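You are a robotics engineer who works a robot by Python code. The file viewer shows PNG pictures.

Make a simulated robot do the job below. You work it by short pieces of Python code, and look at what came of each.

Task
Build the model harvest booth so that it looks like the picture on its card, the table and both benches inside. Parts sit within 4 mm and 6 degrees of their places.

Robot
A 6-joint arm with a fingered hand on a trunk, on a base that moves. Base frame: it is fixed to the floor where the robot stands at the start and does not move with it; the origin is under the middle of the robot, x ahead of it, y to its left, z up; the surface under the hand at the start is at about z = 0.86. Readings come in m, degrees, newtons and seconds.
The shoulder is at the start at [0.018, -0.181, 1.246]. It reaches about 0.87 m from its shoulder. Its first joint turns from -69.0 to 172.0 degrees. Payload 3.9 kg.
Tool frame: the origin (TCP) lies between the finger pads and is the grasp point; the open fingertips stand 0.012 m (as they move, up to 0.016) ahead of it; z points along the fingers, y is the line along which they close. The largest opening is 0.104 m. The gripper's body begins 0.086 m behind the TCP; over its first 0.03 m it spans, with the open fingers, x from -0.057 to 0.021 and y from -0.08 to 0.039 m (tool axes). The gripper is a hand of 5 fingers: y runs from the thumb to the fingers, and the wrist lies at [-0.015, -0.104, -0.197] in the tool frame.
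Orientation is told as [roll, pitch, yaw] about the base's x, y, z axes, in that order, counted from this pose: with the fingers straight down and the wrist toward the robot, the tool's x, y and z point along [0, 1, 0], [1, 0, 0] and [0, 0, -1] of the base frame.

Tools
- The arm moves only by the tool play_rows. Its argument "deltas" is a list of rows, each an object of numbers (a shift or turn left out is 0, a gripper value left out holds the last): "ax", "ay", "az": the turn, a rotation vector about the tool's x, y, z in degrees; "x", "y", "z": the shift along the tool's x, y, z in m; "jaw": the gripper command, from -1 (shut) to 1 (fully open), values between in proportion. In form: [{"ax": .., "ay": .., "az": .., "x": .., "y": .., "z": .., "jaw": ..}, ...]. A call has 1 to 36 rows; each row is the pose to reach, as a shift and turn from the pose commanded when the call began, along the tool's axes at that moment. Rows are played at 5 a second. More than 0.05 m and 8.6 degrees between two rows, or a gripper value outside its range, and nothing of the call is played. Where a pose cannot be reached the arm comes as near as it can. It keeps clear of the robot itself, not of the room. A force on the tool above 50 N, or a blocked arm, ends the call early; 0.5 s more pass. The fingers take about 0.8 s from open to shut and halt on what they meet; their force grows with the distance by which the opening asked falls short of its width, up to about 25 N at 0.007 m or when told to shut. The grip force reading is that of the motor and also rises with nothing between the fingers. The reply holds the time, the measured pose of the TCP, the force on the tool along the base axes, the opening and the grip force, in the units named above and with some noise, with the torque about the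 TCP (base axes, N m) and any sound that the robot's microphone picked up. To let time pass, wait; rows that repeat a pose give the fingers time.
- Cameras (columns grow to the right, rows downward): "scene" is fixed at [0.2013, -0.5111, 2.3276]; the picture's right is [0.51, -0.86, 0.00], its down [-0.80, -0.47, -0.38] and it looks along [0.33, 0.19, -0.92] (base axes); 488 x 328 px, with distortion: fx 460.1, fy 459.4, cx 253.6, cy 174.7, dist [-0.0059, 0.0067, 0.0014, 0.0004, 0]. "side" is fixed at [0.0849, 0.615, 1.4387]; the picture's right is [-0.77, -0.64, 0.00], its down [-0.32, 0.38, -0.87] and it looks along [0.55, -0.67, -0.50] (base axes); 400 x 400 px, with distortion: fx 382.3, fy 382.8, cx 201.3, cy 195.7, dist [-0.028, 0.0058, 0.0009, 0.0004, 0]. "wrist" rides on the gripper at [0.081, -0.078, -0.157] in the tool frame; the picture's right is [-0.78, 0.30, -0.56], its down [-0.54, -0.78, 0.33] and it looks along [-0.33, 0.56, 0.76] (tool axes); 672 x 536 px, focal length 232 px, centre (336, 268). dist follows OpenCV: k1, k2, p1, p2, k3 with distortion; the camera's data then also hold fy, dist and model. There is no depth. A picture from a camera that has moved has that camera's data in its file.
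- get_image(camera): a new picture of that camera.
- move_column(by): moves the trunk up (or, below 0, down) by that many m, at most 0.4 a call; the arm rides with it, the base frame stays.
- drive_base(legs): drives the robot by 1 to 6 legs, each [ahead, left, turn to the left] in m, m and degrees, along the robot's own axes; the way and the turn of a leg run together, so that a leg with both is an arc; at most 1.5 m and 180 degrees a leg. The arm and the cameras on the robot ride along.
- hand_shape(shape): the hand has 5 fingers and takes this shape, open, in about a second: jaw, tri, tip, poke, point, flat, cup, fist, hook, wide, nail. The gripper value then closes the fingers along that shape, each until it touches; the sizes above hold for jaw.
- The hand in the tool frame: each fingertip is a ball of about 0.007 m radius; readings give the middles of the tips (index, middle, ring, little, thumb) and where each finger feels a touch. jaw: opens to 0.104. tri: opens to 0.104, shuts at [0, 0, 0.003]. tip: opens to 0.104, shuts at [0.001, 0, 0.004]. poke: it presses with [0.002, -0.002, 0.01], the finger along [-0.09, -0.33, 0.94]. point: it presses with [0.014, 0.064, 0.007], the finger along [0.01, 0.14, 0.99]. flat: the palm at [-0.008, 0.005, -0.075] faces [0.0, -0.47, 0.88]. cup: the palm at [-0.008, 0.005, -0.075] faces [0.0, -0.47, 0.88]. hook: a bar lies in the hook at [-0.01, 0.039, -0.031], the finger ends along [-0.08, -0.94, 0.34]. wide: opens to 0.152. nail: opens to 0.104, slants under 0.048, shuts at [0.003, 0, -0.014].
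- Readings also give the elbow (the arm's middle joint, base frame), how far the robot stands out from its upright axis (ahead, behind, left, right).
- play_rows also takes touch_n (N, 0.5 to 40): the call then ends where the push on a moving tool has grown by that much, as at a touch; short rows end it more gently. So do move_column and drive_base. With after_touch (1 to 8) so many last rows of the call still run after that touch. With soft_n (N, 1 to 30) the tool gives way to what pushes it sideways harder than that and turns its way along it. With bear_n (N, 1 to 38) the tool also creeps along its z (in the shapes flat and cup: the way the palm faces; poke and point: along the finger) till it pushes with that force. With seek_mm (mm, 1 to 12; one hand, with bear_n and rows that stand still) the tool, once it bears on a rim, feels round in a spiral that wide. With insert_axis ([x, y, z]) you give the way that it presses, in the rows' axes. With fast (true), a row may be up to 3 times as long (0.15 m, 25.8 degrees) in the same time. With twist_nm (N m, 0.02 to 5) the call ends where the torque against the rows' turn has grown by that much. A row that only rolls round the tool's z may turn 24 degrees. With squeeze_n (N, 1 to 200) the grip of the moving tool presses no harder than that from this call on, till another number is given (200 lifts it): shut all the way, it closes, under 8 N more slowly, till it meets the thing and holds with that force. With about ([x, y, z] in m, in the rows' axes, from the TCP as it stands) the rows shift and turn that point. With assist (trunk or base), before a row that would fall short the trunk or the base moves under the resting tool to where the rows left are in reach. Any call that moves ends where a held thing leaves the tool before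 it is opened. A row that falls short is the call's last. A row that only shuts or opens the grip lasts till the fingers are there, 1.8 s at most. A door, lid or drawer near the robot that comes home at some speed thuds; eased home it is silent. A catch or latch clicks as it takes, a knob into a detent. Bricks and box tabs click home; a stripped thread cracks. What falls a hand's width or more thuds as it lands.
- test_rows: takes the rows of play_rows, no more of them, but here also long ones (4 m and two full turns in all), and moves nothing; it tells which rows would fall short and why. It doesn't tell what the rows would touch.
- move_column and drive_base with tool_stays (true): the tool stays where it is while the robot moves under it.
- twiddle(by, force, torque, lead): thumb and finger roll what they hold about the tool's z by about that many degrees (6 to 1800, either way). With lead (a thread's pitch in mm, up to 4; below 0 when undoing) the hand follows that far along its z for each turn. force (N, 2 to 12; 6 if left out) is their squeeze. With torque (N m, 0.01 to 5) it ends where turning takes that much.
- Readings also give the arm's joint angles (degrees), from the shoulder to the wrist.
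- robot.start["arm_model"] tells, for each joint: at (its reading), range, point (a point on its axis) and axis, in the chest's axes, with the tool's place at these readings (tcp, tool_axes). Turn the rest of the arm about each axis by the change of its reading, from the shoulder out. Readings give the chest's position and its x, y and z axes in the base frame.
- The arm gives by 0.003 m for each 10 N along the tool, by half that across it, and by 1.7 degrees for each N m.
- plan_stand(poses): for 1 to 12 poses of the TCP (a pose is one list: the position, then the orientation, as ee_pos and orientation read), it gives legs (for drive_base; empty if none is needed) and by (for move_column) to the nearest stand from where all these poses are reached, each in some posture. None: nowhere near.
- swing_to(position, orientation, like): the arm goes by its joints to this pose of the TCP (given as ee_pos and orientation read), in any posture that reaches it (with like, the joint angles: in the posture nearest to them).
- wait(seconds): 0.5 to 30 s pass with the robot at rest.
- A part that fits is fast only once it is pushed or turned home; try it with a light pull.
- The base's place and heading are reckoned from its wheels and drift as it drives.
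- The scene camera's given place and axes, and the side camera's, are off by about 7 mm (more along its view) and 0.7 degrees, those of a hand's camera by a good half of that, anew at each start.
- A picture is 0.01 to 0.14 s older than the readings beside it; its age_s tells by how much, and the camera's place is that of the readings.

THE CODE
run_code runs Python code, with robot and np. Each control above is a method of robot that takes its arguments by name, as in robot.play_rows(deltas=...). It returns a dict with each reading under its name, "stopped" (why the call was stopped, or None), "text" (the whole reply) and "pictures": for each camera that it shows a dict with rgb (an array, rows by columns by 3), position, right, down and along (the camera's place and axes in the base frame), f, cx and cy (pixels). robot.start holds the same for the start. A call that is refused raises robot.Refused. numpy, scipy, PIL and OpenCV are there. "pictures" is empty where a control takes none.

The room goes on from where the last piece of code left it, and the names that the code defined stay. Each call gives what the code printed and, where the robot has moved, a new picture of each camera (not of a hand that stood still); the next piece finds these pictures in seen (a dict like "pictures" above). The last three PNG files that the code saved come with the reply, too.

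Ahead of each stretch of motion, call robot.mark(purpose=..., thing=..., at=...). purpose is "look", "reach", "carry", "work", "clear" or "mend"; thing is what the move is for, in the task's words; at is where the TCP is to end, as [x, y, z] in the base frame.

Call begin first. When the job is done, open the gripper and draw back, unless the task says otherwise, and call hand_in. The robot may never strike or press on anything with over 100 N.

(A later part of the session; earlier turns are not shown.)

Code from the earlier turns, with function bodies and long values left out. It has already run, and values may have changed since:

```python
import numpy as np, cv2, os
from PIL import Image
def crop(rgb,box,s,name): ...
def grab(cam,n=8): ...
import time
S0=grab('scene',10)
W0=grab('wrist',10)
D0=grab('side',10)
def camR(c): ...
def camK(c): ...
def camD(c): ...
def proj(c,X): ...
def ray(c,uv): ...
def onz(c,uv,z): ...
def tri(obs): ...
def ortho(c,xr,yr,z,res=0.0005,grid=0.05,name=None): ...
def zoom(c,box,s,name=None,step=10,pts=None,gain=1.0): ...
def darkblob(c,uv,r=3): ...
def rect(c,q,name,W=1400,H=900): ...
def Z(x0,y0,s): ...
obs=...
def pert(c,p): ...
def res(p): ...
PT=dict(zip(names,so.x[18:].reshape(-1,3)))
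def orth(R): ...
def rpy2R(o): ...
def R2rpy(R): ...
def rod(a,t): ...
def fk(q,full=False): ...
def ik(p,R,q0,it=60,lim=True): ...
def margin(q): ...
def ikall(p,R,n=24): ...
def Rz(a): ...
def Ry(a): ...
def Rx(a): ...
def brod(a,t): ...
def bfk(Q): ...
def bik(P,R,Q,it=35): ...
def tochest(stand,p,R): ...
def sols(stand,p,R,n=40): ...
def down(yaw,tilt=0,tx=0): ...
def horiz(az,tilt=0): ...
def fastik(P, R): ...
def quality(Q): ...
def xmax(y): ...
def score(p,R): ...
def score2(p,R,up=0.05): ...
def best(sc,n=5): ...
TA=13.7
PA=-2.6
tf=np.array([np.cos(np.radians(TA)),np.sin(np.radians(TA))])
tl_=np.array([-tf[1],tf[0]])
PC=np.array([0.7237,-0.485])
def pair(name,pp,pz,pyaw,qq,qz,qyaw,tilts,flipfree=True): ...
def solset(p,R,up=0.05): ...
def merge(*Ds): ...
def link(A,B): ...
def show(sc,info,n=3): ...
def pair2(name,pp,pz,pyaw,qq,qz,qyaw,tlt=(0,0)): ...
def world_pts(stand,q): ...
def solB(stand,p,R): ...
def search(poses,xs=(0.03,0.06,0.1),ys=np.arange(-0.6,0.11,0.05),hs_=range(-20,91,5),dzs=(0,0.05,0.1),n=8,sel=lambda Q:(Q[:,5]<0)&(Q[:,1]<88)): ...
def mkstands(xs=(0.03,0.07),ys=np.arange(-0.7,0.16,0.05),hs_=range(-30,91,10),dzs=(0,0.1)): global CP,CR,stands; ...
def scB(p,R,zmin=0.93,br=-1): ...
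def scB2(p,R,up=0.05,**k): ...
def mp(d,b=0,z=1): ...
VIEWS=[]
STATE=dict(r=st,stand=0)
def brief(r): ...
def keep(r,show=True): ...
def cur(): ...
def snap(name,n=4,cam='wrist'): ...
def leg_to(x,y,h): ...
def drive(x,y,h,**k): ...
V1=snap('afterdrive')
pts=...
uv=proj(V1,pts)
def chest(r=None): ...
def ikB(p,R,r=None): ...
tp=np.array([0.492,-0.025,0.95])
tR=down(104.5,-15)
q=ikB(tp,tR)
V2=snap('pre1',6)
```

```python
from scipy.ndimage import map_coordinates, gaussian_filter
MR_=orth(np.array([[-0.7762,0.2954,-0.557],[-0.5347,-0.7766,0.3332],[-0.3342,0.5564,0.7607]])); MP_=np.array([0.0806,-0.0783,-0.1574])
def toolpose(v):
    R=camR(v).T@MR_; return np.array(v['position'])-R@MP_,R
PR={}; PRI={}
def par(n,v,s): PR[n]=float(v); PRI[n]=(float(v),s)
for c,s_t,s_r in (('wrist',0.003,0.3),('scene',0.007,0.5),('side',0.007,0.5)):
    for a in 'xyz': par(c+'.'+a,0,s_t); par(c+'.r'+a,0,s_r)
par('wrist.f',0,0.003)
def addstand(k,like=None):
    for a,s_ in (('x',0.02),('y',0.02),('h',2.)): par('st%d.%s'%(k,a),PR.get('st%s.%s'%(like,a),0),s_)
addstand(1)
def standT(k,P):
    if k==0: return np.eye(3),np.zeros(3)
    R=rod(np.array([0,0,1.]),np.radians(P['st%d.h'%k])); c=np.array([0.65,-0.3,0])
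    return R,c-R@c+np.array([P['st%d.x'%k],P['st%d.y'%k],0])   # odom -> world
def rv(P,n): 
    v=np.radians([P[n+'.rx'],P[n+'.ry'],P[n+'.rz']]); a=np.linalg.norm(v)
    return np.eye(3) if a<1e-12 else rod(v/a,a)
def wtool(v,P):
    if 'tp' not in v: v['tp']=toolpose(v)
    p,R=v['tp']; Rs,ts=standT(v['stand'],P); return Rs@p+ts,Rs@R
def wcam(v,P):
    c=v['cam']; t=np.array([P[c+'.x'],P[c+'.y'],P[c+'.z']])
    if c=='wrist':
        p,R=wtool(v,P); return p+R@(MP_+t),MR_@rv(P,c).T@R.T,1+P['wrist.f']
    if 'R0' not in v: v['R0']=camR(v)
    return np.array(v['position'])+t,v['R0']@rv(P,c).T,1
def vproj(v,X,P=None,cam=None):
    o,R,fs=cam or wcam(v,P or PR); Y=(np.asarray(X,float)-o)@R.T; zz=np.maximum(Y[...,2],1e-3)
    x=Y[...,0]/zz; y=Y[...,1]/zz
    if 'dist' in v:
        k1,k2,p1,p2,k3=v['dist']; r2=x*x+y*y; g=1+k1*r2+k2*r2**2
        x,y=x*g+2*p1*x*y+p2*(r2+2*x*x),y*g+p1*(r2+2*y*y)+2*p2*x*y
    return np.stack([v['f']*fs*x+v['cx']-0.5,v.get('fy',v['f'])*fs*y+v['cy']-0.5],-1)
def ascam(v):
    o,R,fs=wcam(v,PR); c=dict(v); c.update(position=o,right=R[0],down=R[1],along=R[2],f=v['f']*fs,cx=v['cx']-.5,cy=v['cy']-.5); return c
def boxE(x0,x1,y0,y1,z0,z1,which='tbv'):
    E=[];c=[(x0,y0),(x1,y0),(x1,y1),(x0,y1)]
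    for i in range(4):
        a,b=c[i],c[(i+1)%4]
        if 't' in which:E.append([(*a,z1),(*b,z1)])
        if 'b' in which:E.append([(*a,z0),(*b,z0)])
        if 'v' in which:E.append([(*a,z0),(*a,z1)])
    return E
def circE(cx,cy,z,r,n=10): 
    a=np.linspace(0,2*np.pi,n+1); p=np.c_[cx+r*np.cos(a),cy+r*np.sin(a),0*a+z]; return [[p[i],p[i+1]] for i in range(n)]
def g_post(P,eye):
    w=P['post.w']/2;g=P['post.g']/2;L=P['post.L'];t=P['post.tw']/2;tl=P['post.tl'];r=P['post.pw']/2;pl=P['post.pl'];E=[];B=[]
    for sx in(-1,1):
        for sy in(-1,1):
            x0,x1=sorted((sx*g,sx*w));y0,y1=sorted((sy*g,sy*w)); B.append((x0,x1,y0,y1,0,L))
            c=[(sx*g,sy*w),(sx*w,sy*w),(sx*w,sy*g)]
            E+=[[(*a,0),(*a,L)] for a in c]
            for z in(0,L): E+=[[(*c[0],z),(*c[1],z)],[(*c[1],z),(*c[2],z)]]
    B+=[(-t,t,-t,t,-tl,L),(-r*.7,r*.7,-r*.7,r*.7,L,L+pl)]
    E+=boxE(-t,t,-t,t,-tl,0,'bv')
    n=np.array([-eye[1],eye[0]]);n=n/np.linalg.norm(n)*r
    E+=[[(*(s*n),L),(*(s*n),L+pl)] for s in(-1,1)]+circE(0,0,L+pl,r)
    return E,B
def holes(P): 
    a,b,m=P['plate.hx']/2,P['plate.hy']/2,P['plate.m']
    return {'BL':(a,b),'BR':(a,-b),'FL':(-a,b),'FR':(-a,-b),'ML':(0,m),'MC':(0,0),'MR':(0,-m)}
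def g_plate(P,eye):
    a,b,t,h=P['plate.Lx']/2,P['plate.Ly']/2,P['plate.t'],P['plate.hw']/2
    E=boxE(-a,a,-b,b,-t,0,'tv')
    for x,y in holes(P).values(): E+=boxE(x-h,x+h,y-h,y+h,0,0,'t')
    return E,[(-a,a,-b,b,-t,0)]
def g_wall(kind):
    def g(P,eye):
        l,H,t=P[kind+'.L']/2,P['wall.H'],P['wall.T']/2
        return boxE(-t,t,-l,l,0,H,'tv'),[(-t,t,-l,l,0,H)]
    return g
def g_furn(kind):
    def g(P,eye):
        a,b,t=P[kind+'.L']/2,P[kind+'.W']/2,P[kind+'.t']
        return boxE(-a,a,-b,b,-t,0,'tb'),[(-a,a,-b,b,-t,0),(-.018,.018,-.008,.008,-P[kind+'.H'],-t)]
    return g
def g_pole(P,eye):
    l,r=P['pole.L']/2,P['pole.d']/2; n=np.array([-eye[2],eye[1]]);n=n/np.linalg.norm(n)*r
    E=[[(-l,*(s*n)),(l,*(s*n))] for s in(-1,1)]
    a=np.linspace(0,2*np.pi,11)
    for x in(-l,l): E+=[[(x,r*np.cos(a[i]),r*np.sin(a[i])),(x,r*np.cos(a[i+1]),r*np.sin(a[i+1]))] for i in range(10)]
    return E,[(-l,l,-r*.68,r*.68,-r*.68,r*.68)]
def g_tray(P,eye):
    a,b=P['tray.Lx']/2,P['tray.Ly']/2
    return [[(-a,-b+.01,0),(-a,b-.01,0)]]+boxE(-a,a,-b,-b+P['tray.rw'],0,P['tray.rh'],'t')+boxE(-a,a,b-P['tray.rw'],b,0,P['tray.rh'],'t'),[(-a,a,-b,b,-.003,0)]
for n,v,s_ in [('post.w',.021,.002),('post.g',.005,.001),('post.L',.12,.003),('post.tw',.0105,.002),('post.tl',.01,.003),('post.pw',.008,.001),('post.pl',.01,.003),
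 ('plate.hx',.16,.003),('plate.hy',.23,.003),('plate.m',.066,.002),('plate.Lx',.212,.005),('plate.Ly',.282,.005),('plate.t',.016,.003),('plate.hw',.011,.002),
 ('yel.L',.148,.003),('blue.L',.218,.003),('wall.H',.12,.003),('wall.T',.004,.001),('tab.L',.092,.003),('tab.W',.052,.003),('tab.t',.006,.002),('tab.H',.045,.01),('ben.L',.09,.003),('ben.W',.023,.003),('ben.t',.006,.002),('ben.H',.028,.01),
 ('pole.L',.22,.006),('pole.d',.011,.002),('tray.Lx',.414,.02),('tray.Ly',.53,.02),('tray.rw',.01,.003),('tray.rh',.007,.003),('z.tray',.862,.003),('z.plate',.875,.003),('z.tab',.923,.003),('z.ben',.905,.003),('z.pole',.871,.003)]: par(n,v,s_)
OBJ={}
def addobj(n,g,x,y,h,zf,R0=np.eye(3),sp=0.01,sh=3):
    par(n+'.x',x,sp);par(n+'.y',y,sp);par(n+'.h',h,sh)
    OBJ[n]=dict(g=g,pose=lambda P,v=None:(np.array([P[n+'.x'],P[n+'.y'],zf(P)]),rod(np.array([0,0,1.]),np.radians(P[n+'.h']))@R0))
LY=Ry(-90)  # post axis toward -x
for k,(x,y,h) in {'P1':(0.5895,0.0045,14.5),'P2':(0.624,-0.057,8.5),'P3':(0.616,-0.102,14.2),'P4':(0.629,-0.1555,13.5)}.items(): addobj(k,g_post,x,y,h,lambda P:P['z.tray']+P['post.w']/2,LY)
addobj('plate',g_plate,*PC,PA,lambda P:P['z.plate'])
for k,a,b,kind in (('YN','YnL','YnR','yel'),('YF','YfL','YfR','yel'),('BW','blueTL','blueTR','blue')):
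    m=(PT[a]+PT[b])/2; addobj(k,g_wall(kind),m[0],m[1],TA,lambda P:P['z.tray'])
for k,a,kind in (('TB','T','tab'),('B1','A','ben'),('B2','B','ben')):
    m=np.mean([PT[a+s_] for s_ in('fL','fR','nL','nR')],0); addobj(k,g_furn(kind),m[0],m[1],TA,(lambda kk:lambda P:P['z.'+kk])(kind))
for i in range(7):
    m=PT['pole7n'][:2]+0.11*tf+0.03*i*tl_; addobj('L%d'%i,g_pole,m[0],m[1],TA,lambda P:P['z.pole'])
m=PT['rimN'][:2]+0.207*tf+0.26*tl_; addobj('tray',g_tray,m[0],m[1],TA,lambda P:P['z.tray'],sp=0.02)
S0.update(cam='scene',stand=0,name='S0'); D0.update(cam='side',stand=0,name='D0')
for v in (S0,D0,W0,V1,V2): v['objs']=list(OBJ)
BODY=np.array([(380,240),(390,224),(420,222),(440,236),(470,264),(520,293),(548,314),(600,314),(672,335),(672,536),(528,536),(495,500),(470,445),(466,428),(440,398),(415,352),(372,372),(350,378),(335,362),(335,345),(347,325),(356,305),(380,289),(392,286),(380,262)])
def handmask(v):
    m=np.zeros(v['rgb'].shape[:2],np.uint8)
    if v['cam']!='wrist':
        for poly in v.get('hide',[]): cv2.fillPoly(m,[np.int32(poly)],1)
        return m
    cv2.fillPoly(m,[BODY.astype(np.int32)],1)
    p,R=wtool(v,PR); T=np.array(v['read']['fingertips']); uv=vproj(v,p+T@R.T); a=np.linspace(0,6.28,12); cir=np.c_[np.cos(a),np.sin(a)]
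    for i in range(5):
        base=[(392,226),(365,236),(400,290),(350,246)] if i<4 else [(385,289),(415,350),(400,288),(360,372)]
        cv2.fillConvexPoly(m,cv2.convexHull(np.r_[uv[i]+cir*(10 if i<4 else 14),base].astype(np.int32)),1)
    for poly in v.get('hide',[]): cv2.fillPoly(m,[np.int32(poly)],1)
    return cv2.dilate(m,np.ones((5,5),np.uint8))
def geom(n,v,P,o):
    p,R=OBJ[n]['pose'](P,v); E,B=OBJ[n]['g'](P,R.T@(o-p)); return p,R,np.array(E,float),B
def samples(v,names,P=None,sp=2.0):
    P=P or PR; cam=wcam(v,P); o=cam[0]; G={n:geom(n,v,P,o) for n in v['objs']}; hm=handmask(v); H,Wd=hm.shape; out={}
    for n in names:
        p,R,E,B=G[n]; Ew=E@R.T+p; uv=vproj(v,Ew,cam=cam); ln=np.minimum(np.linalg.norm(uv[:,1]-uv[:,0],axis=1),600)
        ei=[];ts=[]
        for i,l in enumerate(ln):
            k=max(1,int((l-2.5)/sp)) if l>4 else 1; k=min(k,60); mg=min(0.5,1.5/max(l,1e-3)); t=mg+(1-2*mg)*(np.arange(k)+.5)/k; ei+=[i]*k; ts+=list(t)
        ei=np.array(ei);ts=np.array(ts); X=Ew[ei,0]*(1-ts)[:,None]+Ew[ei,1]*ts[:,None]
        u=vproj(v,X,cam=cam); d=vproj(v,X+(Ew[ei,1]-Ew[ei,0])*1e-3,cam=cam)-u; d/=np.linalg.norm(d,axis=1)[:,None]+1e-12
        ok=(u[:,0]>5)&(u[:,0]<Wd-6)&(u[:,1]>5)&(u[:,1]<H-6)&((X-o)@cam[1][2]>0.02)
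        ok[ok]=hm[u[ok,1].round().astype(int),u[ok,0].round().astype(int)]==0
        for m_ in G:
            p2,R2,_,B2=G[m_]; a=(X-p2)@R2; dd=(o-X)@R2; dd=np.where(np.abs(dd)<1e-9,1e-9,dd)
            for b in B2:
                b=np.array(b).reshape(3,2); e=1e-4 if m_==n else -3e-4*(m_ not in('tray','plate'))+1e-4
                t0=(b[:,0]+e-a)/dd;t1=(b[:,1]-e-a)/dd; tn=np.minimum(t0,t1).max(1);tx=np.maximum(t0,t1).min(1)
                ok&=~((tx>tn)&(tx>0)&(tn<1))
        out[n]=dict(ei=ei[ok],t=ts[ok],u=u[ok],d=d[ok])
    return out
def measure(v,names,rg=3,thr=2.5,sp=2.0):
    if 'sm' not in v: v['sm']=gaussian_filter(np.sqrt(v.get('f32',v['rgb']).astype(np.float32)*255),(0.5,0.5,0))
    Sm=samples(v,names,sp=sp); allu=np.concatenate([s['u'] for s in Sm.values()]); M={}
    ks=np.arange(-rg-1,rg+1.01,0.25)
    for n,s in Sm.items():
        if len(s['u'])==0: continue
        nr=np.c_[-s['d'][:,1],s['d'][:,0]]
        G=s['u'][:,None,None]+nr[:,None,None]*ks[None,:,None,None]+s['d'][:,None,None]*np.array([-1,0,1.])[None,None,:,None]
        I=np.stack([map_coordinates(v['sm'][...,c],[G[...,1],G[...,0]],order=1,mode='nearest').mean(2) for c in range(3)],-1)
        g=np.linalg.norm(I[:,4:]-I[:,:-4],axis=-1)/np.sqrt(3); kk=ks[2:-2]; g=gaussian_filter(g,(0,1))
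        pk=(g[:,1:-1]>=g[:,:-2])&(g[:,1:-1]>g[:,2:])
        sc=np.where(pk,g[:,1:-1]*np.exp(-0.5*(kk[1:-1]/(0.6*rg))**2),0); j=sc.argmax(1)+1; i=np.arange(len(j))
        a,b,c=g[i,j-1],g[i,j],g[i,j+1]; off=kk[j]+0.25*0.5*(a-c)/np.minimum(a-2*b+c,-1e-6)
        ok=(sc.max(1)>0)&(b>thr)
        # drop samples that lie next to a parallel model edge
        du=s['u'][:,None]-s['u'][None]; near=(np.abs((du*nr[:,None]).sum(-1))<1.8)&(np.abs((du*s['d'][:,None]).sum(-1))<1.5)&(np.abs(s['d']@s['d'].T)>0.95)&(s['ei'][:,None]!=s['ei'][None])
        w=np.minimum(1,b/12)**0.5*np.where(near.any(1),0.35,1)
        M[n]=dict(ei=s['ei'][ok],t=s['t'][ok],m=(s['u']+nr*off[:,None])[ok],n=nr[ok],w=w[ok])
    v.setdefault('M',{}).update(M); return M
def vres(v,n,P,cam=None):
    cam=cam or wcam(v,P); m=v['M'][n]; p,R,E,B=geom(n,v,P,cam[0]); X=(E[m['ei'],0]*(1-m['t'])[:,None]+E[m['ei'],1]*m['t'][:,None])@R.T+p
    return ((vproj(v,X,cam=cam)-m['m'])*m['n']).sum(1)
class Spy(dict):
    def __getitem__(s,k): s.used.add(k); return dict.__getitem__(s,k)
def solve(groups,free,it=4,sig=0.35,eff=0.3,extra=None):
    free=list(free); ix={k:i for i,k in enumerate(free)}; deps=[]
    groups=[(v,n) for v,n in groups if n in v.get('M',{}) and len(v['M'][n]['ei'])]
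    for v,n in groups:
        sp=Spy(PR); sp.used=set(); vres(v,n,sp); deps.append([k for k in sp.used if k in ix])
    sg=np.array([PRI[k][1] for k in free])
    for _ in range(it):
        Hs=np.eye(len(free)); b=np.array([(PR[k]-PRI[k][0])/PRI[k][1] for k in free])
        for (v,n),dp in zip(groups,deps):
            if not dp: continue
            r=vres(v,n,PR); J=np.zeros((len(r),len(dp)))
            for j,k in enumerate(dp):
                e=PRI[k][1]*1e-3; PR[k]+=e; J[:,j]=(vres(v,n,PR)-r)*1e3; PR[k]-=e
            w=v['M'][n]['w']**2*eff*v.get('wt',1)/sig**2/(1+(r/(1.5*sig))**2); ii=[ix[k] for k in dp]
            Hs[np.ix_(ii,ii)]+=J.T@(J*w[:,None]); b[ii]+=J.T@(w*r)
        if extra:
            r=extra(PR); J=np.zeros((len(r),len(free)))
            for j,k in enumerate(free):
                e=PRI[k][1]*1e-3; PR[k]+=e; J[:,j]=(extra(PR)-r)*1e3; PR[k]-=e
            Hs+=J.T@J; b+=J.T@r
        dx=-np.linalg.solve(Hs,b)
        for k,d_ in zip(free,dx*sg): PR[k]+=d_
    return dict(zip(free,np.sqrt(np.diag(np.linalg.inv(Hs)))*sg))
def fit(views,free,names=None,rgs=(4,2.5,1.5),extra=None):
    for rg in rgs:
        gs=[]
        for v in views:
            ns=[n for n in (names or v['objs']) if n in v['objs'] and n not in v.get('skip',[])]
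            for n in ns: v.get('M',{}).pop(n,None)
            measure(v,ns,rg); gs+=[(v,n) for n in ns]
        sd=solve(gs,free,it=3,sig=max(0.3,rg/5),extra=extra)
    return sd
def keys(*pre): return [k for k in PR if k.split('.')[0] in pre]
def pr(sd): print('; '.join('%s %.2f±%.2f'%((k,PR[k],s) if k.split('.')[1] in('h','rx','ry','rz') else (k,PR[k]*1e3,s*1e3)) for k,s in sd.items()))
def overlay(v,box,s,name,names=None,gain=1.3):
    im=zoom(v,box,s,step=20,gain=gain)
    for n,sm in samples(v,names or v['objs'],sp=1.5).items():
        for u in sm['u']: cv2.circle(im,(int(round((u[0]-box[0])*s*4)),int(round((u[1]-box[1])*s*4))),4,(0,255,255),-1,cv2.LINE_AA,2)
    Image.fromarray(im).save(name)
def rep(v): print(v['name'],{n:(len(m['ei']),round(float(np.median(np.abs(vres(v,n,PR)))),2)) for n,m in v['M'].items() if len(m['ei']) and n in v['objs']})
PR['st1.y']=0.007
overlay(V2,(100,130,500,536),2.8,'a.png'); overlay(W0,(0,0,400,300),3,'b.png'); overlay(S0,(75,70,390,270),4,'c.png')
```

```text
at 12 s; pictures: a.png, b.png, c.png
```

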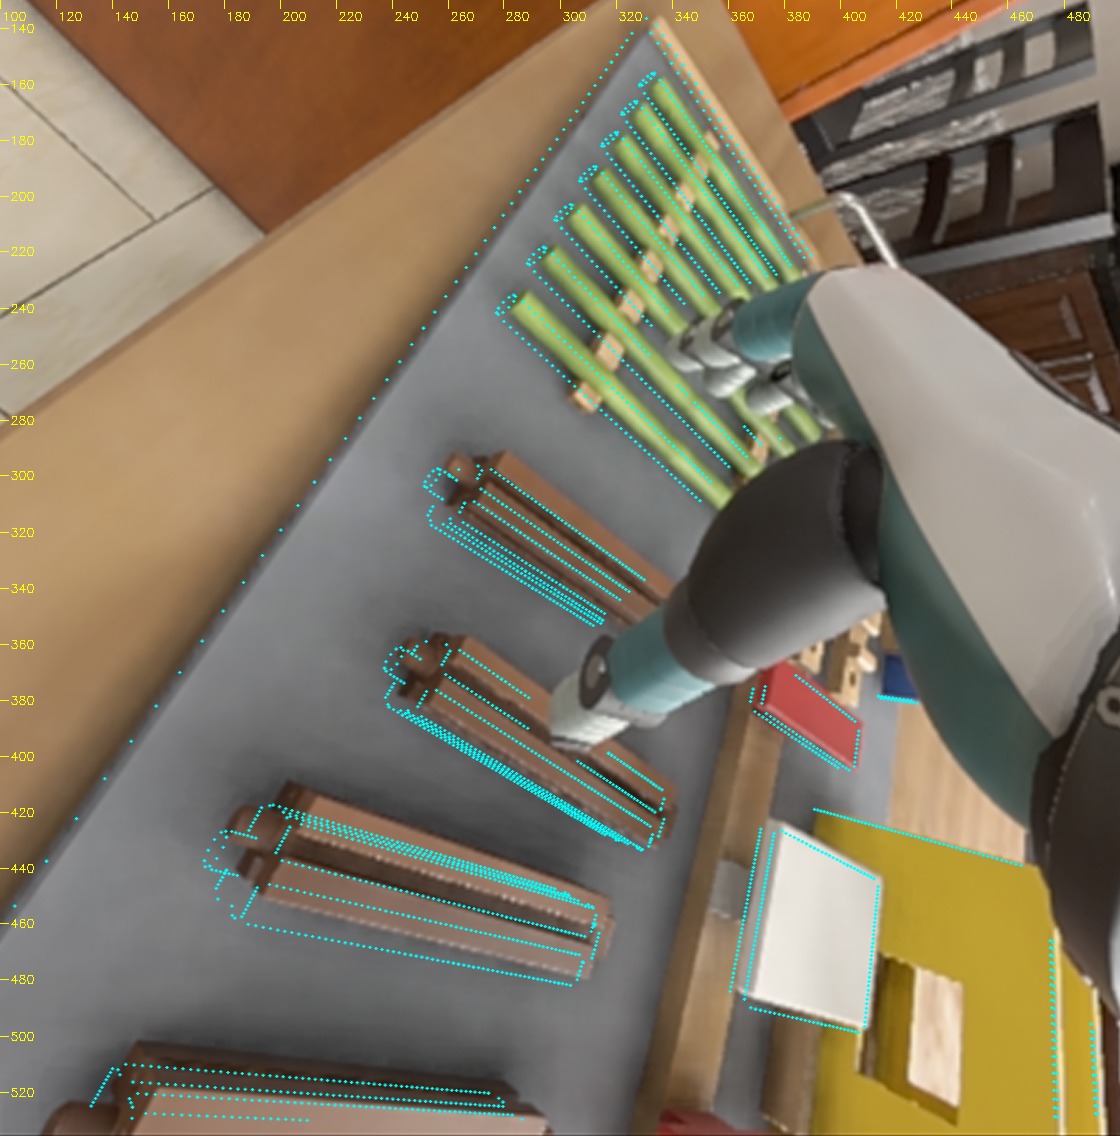

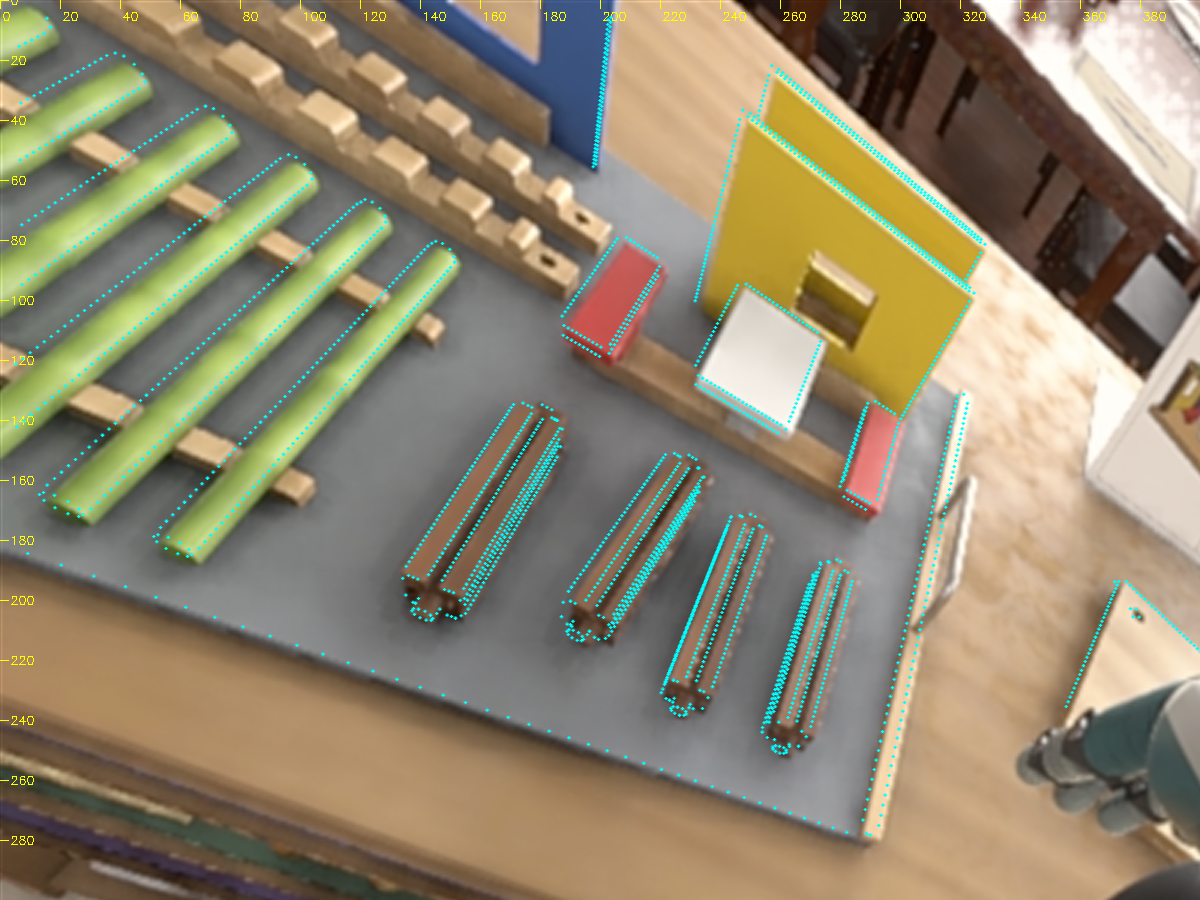

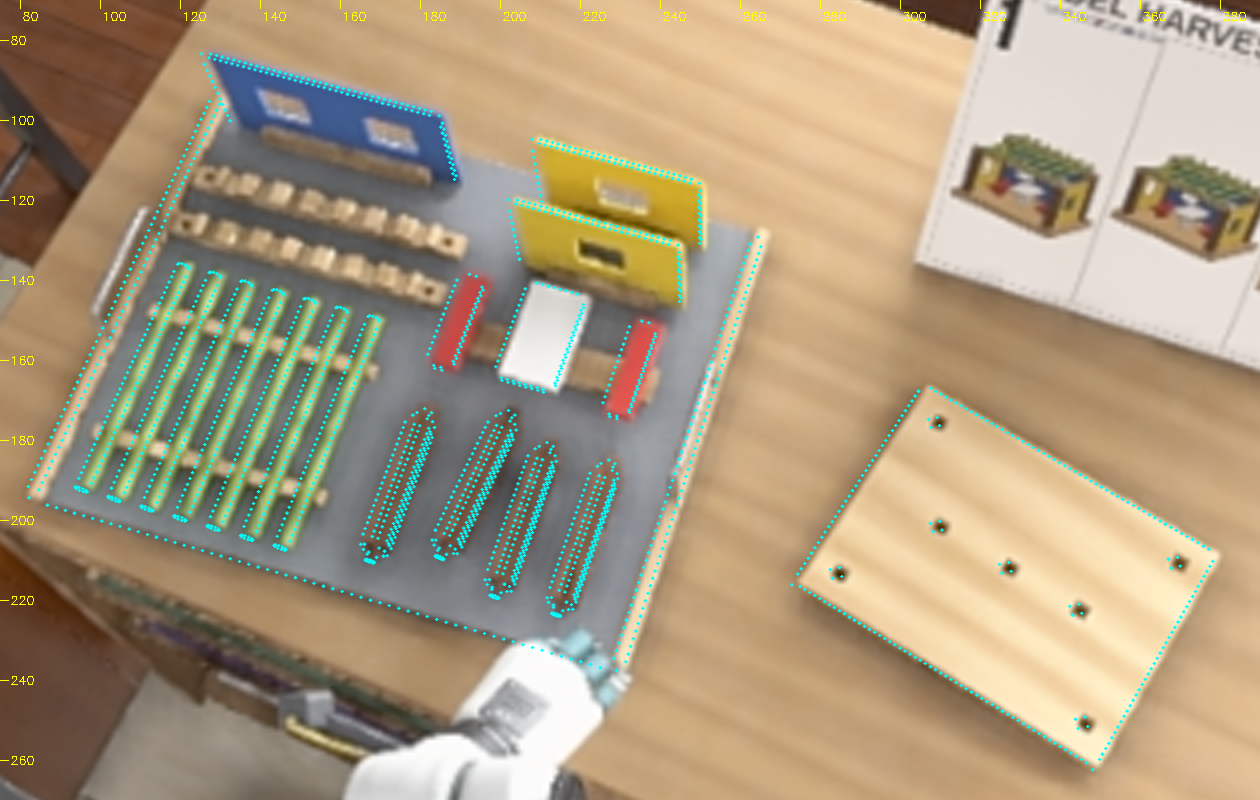

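```python
PTS=[]
def pc_(sy,top,sx=1): return lambda P:np.array([sx*P['post.w']/2,sy*P['post.w']/2,P['post.L']*top])
def hl(k): return lambda P:np.array([*holes(P)[k],0])
def fc(kind,sx,sy): return lambda P:np.array([sx*P[kind+'.L']/2,sy*P[kind+'.W']/2,0])
def wc(kind,sy): return lambda P:np.array([0,sy*P[kind+'.L']/2,P['wall.H']])
def pe(sx): return lambda P:np.array([sx*P['pole.L']/2,0,0])
z=Z(170,340,7)
PTS+=[(V2,'P3',pc_(1,1),z(305,520)),(V2,'P3',pc_(-1,1),z(172,765)),(V2,'P3',pc_(1,0),z(1035,778)),(V2,'P3',pc_(-1,0),z(980,970)),(V2,'P2',pc_(1,1),z(678,120)),(V2,'P2',pc_(-1,1),z(582,287)),(V2,'P2',pc_(1,0),z(1200,497)),(V2,'P2',pc_(-1,0),z(1152,650))]
z=Z(240,210,5.5); PTS+=[(V2,'P1',pc_(1,1),z(228,447)),(V2,'P1',pc_(-1,1),z(160,553)),(V2,'L0',pe(-1),z(250,160)),(V2,'L1',pe(-1),z(308,62))]
z=Z(100,470,6); PTS+=[(V2,'P4',pc_(1,1),z(335,290)),(V2,'P4',pc_(1,0),z(1170,355)),(V2,'P4',pc_(1,1,-1),z(295,190))]
z=Z(128,128,11); PTS+=[(W0,'P1',pc_(1,1),z(65,692)),(W0,'P1',pc_(-1,1),z(278,777)),(W0,'P1',pc_(1,0),z(500,62)),(W0,'P2',pc_(1,1),z(693,800)),(W0,'P2',pc_(-1,1),z(857,880)),(W0,'P2',pc_(1,0),z(1068,258)),(W0,'P2',pc_(-1,0),z(1200,350))]
z=Z(109.6,99.6,6); PTS+=[(W0,'P3',pc_(1,1),z(682,765)),(W0,'P3',pc_(-1,1),z(765,797)),(W0,'P4',pc_(1,1),z(897,848)),(W0,'P4',pc_(-1,1),z(970,878))]
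z=Z(230,70,4); PTS+=[(V1,'P1',pc_(1,1),z(200,510)),(V1,'P1',pc_(1,0),z(410,548)),(V1,'P4',pc_(1,1),z(250,853)),(V1,'P4',pc_(-1,1),z(245,900)),(V1,'P4',pc_(1,0),z(478,847)),(V1,'BW',wc('blue',1),z(697,198)),(V1,'BW',wc('blue',-1),z(792,468)),(V1,'L0',pe(-1),z(128,403)),(V1,'L0',pe(1),z(490,492)),(V1,'L6',pe(-1),z(97,122)),(V1,'L6',pe(1),z(433,260))]
z=Z(100,330,3.5); PTS+=[(V1,'plate',hl(k),z(*u)) for k,u in dict(FL=(902,294),BL=(1127,283),ML=(1031,405),MC=(1041,586)).items()]
z=Z(100,130,2.8); PTS+=[(V2,'TB',fc('tab',-1,1),z(775,820)),(V2,'TB',fc('tab',1,1),z(882,878)),(V2,'TB',fc('tab',1,-1),z(868,1030)),(V2,'TB',fc('tab',-1,-1),z(745,993))]
vv=dict(W=W0,S=S0,D=D0)
for n,ob in obs.items():
    if n[0] in 'TAB' and len(n)==3: o,f={'T':('TB','tab'),'A':('B1','ben'),'B':('B2','ben')}[n[0]]; f=fc(f,1 if n[1]=='f' else -1,1 if n[2]=='L' else -1)
    elif n[0]=='Y': o='YF' if n[1]=='f' else 'YN'; f=wc('yel',1 if n[2]=='L' else -1)
    elif n[:4]=='blue': o='BW'; f=wc('blue',1 if n[-1]=='L' else -1)
    elif n[0]=='h': o='plate'; f=hl(n[1:])
    elif n[:4]=='pole': o='L0' if n[4]=='7' else 'L6'; f=pe(-1)
    else: continue
    for c,u in ob.items(): PTS.append((vv[c],o,f,u))
def ptres(P):
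    cs={}; r=[]
    for v,o,f,u in PTS:
        if id(v) not in cs: cs[id(v)]=wcam(v,P)
        p,R=OBJ[o]['pose'](P,v); e=(vproj(v,p+R@f(P),cam=cs[id(v)])-u)/0.6; r+=list(e/(1+(e@e)/6)**.25)
    return np.array(r)
t=time.time()
sd=solve([],list(PR),it=5,extra=ptres); print(time.time()-t)
pr({k:sd[k] for k in keys('wrist','scene','side','st1','z','post','plate','pole')})
print(np.abs(ptres(PR)).mean())
for i in range(1,6):
    for a in 'xyh': PR['L%d.%s'%(i,a)]=PR['L0.'+a]+(PR['L6.'+a]-PR['L0.'+a])*i/6
overlay(V2,(100,130,500,536),2.8,'a.png'); overlay(W0,(0,0,400,300),3,'b.png'); overlay(V1,(200,70,480,536),2.6,'c.png')
```

```text
7.599369525909424
wrist.x 0.05±1.25; wrist.rx -0.08±0.11; wrist.y -0.58±1.52; wrist.ry 0.17±0.11; wrist.z -0.52±1.45; wrist.rz -0.10±0.19; scene.x 0.40±5.84; scene.rx 0.04±0.21; scene.y -1.73±5.78; scene.ry 0.13±0.23; scene.z 4.65±4.67; scene.rz 0.19±0.20; side.x 4.26±3.47; side.rx 0.40±0.15; side.y -2.02±3.34; side.ry 0.36±0.27; side.z -3.33±4.08; side.rz -0.10±0.21; wrist.f 0.19±2.54; st1.x 1.00±1.54; st1.y 1.66±1.88; st1.h 0.67±0.13; post.w 21.36±0.29; post.g 5.00±1.00; post.L 120.84±0.73; post.tw 10.50±2.00; post.tl 10.00±3.00; post.pw 8.00±1.00; post.pl 10.00±3.00; plate.hx 160.66±1.29; plate.hy 231.06±1.31; plate.m 66.38±0.74; plate.Lx 212.00±5.00; plate.Ly 282.00±5.00; plate.t 16.00±3.00; plate.hw 11.00±2.00; pole.L 223.53±1.87; pole.d 11.00±2.00; z.tray 862.72±1.55; z.plate 875.07±1.76; z.tab 922.02±1.30; z.ben 904.56±1.34; z.pole 870.70±1.46; plate.x 723.73±2.53; plate.y -487.82±2.02; plate.h -2.46±0.32
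0.4689193542361656
at 12 s; pictures: a.png, b.png, c.png
```

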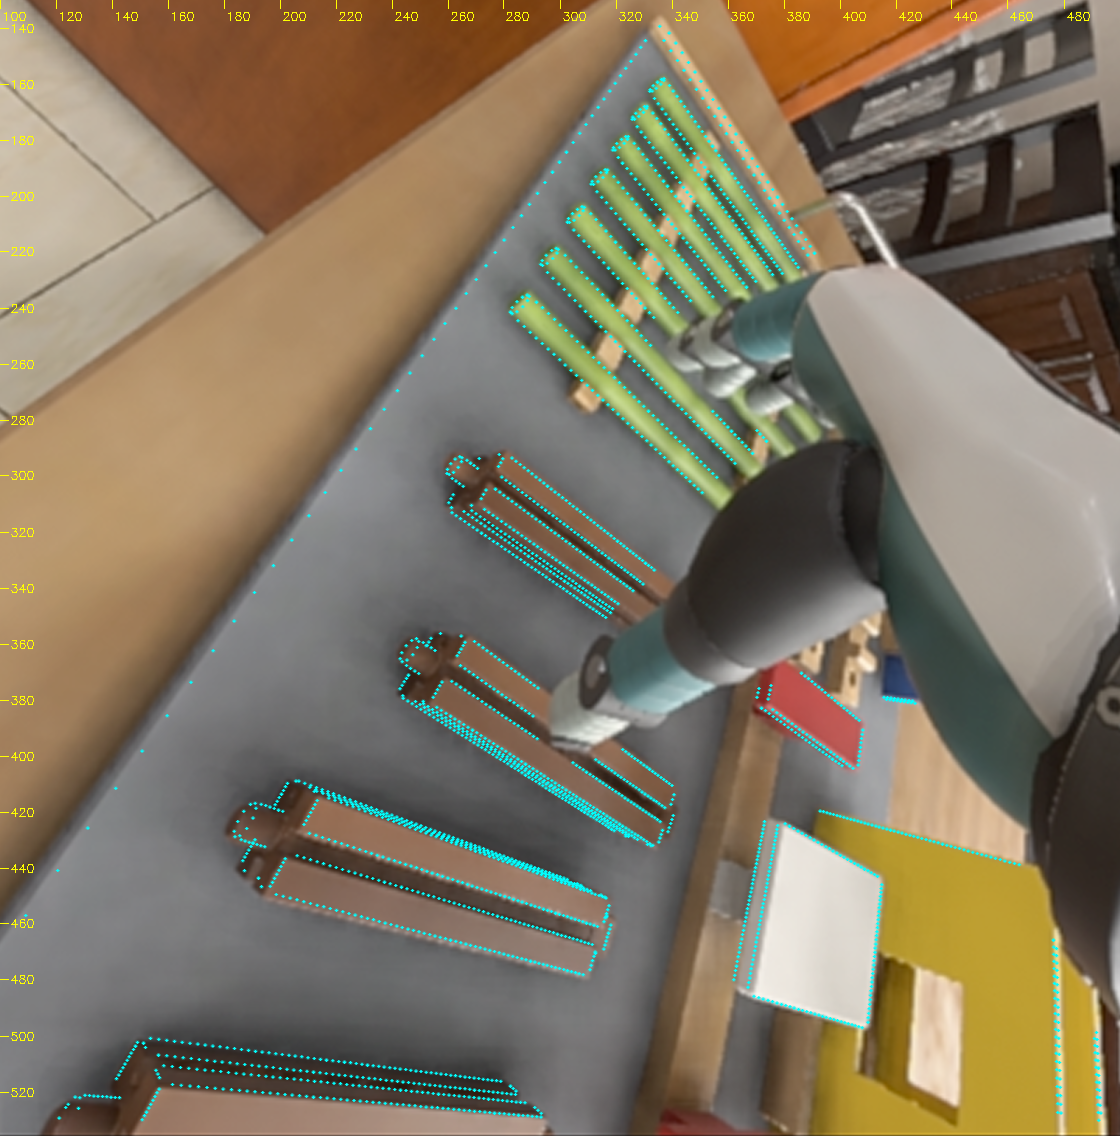

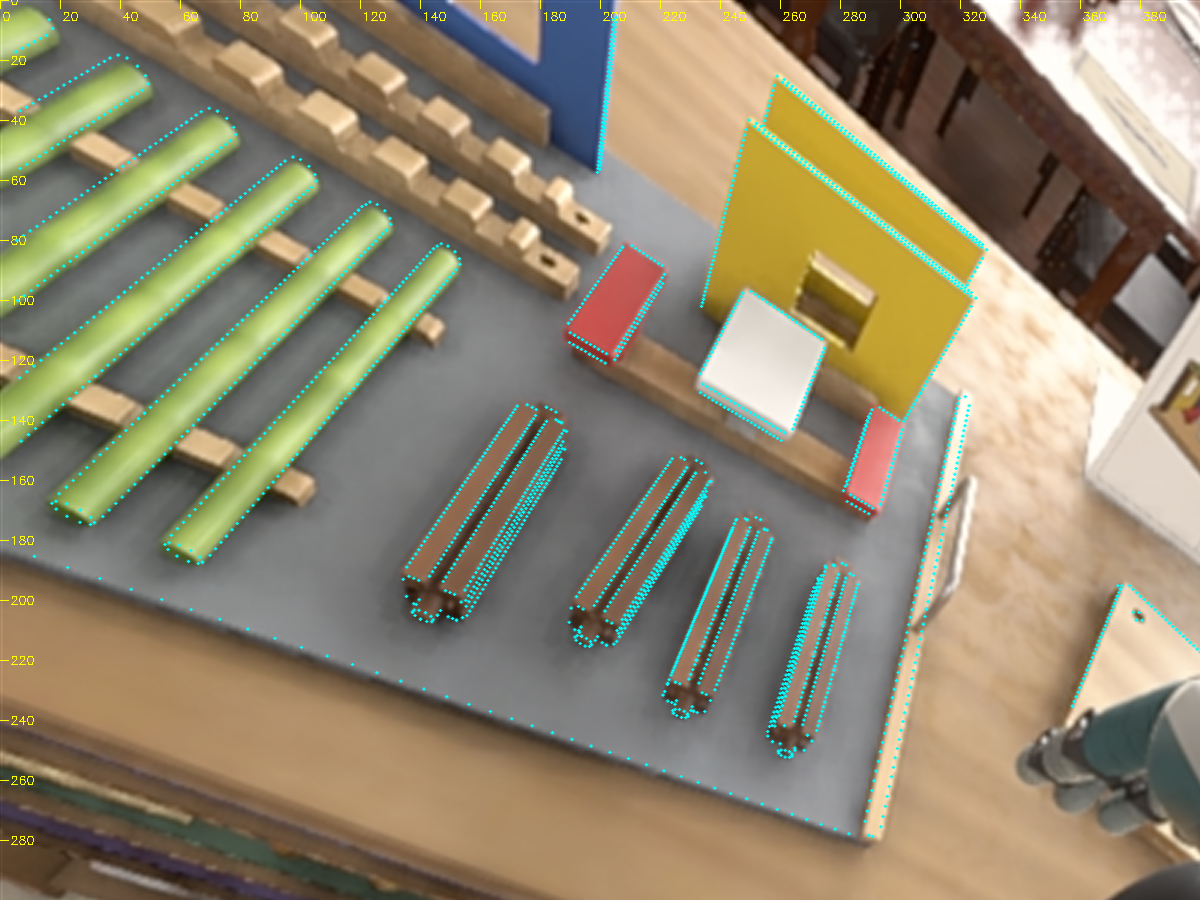

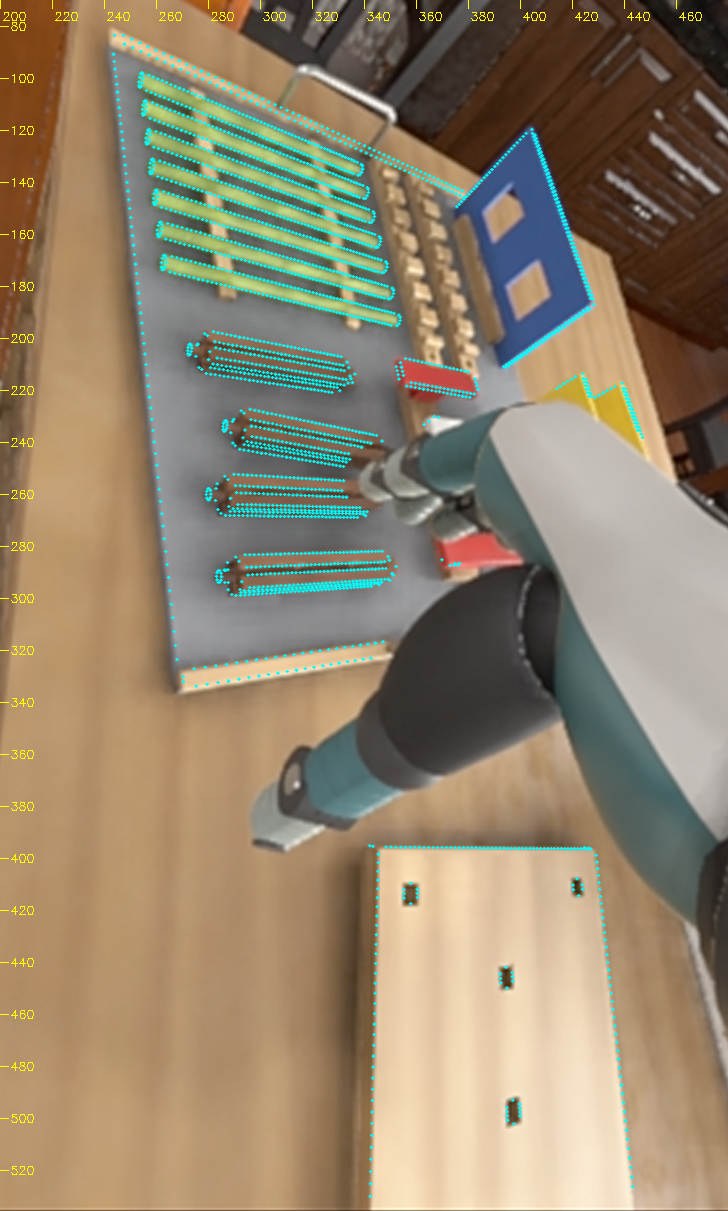

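```python
D0['hide']=[[(0,208),(190,303),(190,345),(150,400),(0,400)],[(300,100),(400,100),(400,165),(300,165)]]
S0['hide']=[[(140,240),(205,225),(236,228),(236,260),(200,328),(140,328)]]
S0['skip']=D0['skip']=['P1','P2','P3','P4']
t=time.time()
sd=fit([S0,D0,W0,V1,V2],list(PR),rgs=(3,2,1.5)); print(time.time()-t)
pr(sd)
for v in [S0,D0,W0,V1,V2]: rep(v)
overlay(V2,(160,200,430,500),4,'a.png'); overlay(D0,(30,130,320,350),4.4,'b.png')
```

```text
7.296049356460571
wrist.x 2.71±0.44; wrist.rx -0.07±0.03; wrist.y -0.36±0.73; wrist.ry -0.00±0.03; wrist.z 1.77±1.16; wrist.rz -0.07±0.10; scene.x 4.77±3.70; scene.rx 0.16±0.11; scene.y -3.84±2.93; scene.ry 0.23±0.14; scene.z -1.69±2.32; scene.rz 0.43±0.10; side.x 8.37±1.32; side.rx 0.32±0.05; side.y -9.04±1.30; side.ry 0.61±0.07; side.z -6.14±1.82; side.rz -0.01±0.11; wrist.f -2.16±1.04; st1.x 2.40±0.61; st1.y 3.92±0.78; st1.h 0.68±0.03; post.w 22.07±0.05; post.g 4.77±0.05; post.L 120.32±0.31; post.tw 10.97±0.76; post.tl 11.30±0.62; post.pw 7.82±0.12; post.pl 11.25±0.14; plate.hx 160.07±0.80; plate.hy 229.23±0.79; plate.m 65.71±0.50; plate.Lx 210.87±0.37; plate.Ly 279.95±0.51; plate.t 16.00±3.00; plate.hw 10.69±0.36; yel.L 144.53±0.30; blue.L 217.38±0.94; wall.H 118.42±0.33; wall.T 1.08±0.44; tab.L 90.23±0.31; tab.W 52.01±0.17; tab.t 7.42±0.16; tab.H 45.00±10.00; ben.L 88.23±0.50; ben.W 23.97±0.26; ben.t 6.29±0.39; ben.H 28.00±10.00; pole.L 217.48±0.39; pole.d 9.45±0.05; tray.Lx 419.32±1.89; tray.Ly 528.60±0.67; tray.rw 12.44±0.15; tray.rh 9.13±0.32; z.tray 862.30±1.16; z.plate 875.42±1.20; z.tab 923.20±1.16; z.ben 905.10±1.16; z.pole 871.99±1.15; P1.x 587.91±0.74; P1.y 4.57±0.32; P1.h 13.67±0.12; P2.x 622.40±0.80; P2.y -58.23±0.34; P2.h 8.74±0.12; P3.x 614.37±0.84; P3.y -102.53±0.32; P3.h 13.60±0.11; P4.x 627.41±0.90; P4.y -155.94±0.34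; P4.h 13.64±0.11; plate.x 722.21±1.31; plate.y -484.63±0.62; plate.h -2.39±0.12; YN.x 775.32±0.94; YN.y -57.15±0.58; YN.h 13.51±0.36; YF.x 833.61±0.98; YF.y -42.77±0.70; YF.h 13.27±0.43; BW.x 769.96±0.90; BW.y 214.49±0.83; BW.h 13.52±0.27; TB.x 688.82±0.85; TB.y -56.33±0.44; TB.h 13.85±0.19; B1.x 669.44±0.81; B1.y 18.54±0.46; B1.h 13.53±0.30; B2.x 707.99±1.03; B2.y -132.08±0.53; B2.h 13.83±0.56; L0.x 540.98±0.66; L0.y 67.71±0.34; L0.h 13.99±0.11; L1.x 533.74±0.65; L1.y 96.65±0.36; L1.h 13.86±0.12; L2.x 526.51±0.67; L2.y 126.03±0.39; L2.h 14.29±0.12; L3.x 519.42±0.68; L3.y 155.55±0.42; L3.h 14.11±0.13; L4.x 512.19±0.68; L4.y 184.47±0.45; L4.h 14.24±0.13; L5.x 504.70±0.74; L5.y 213.30±0.49; L5.h 14.10±0.14; L6.x 497.40±0.76; L6.y 241.87±0.52; L6.h 14.12±0.17; tray.x 628.62±1.10; tray.y 48.98±0.45; tray.h 13.89±0.10
S0 {'plate': (170, 0.06), 'YN': (61, 0.32), 'YF': (59, 0.2), 'BW': (82, 0.23), 'TB': (51, 0.24), 'B1': (36, 0.17), 'B2': (36, 0.45), 'L0': (74, 0.16), 'L1': (74, 0.17), 'L2': (74, 0.14), 'L3': (74, 0.15), 'L4': (74, 0.19), 'L5': (74, 0.13), 'L6': (74, 0.16), 'tray': (261, 0.15)}
D0 {'plate': (121, 0.09), 'YN': (82, 0.32), 'YF': (75, 0.31), 'BW': (98, 0.11), 'TB': (47, 0.1), 'B1': (42, 0.09), 'B2': (41, 0.14), 'L0': (91, 0.37), 'L1': (84, 0.22), 'L2': (86, 0.24), 'L3': (83, 0.27), 'L4': (81, 0.31), 'L5': (42, 0.19), 'L6': (19, 0.18), 'tray': (159, 0.1)}
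start {'P1': (259, 0.25), 'P2': (216, 0.34), 'P3': (196, 0.26), 'P4': (209, 0.36), 'plate': (46, 0.1), 'YN': (147, 0.16), 'YF': (102, 0.14), 'BW': (56, 0.1), 'TB': (77, 0.16), 'B1': (70, 0.21), 'B2': (56, 0.29), 'L0': (127, 0.47), 'L1': (124, 0.7), 'L2': (107, 0.87), 'L3': (70, 0.74), 'L4': (30, 0.45), 'L5': (8, 0.29), 'tray': (160, 0.21)}
afterdrive {'P1': (192, 0.18), 'P2': (164, 0.25), 'P3': (184, 0.32), 'P4': (213, 0.33), 'plate': (144, 0.1), 'YN': (13, 0.23), 'YF': (24, 0.18), 'BW': (130, 0.36), 'TB': (3, 0.16), 'B1': (48, 0.28), 'B2': (5, 0.63), 'L0': (103, 0.2), 'L1': (104, 0.21), 'L2': (103, 0.22), 'L3': (103, 0.22), 'L4': (102, 0.2), 'L5': (103, 0.13), 'L6': (102, 0.19), 'tray': (216, 0.16)}
pre1 {'P1': (247, 0.23), 'P2': (333, 0.35), 'P3': (429, 0.29), 'P4': (271, 0.15), 'YN': (85, 0.26), 'YF': (26, 0.29), 'BW': (14, 0.09), 'TB': (125, 0.12), 'B1': (62, 0.23), 'L0': (85, 0.32), 'L1': (85, 0.3), 'L2': (49, 0.31), 'L3': (59, 0.2), 'L4': (66, 0.19), 'L5': (74, 0.14), 'L6': (83, 0.22), 'tray': (109, 0.19)}
at 12 s; pictures: a.png, b.png
```

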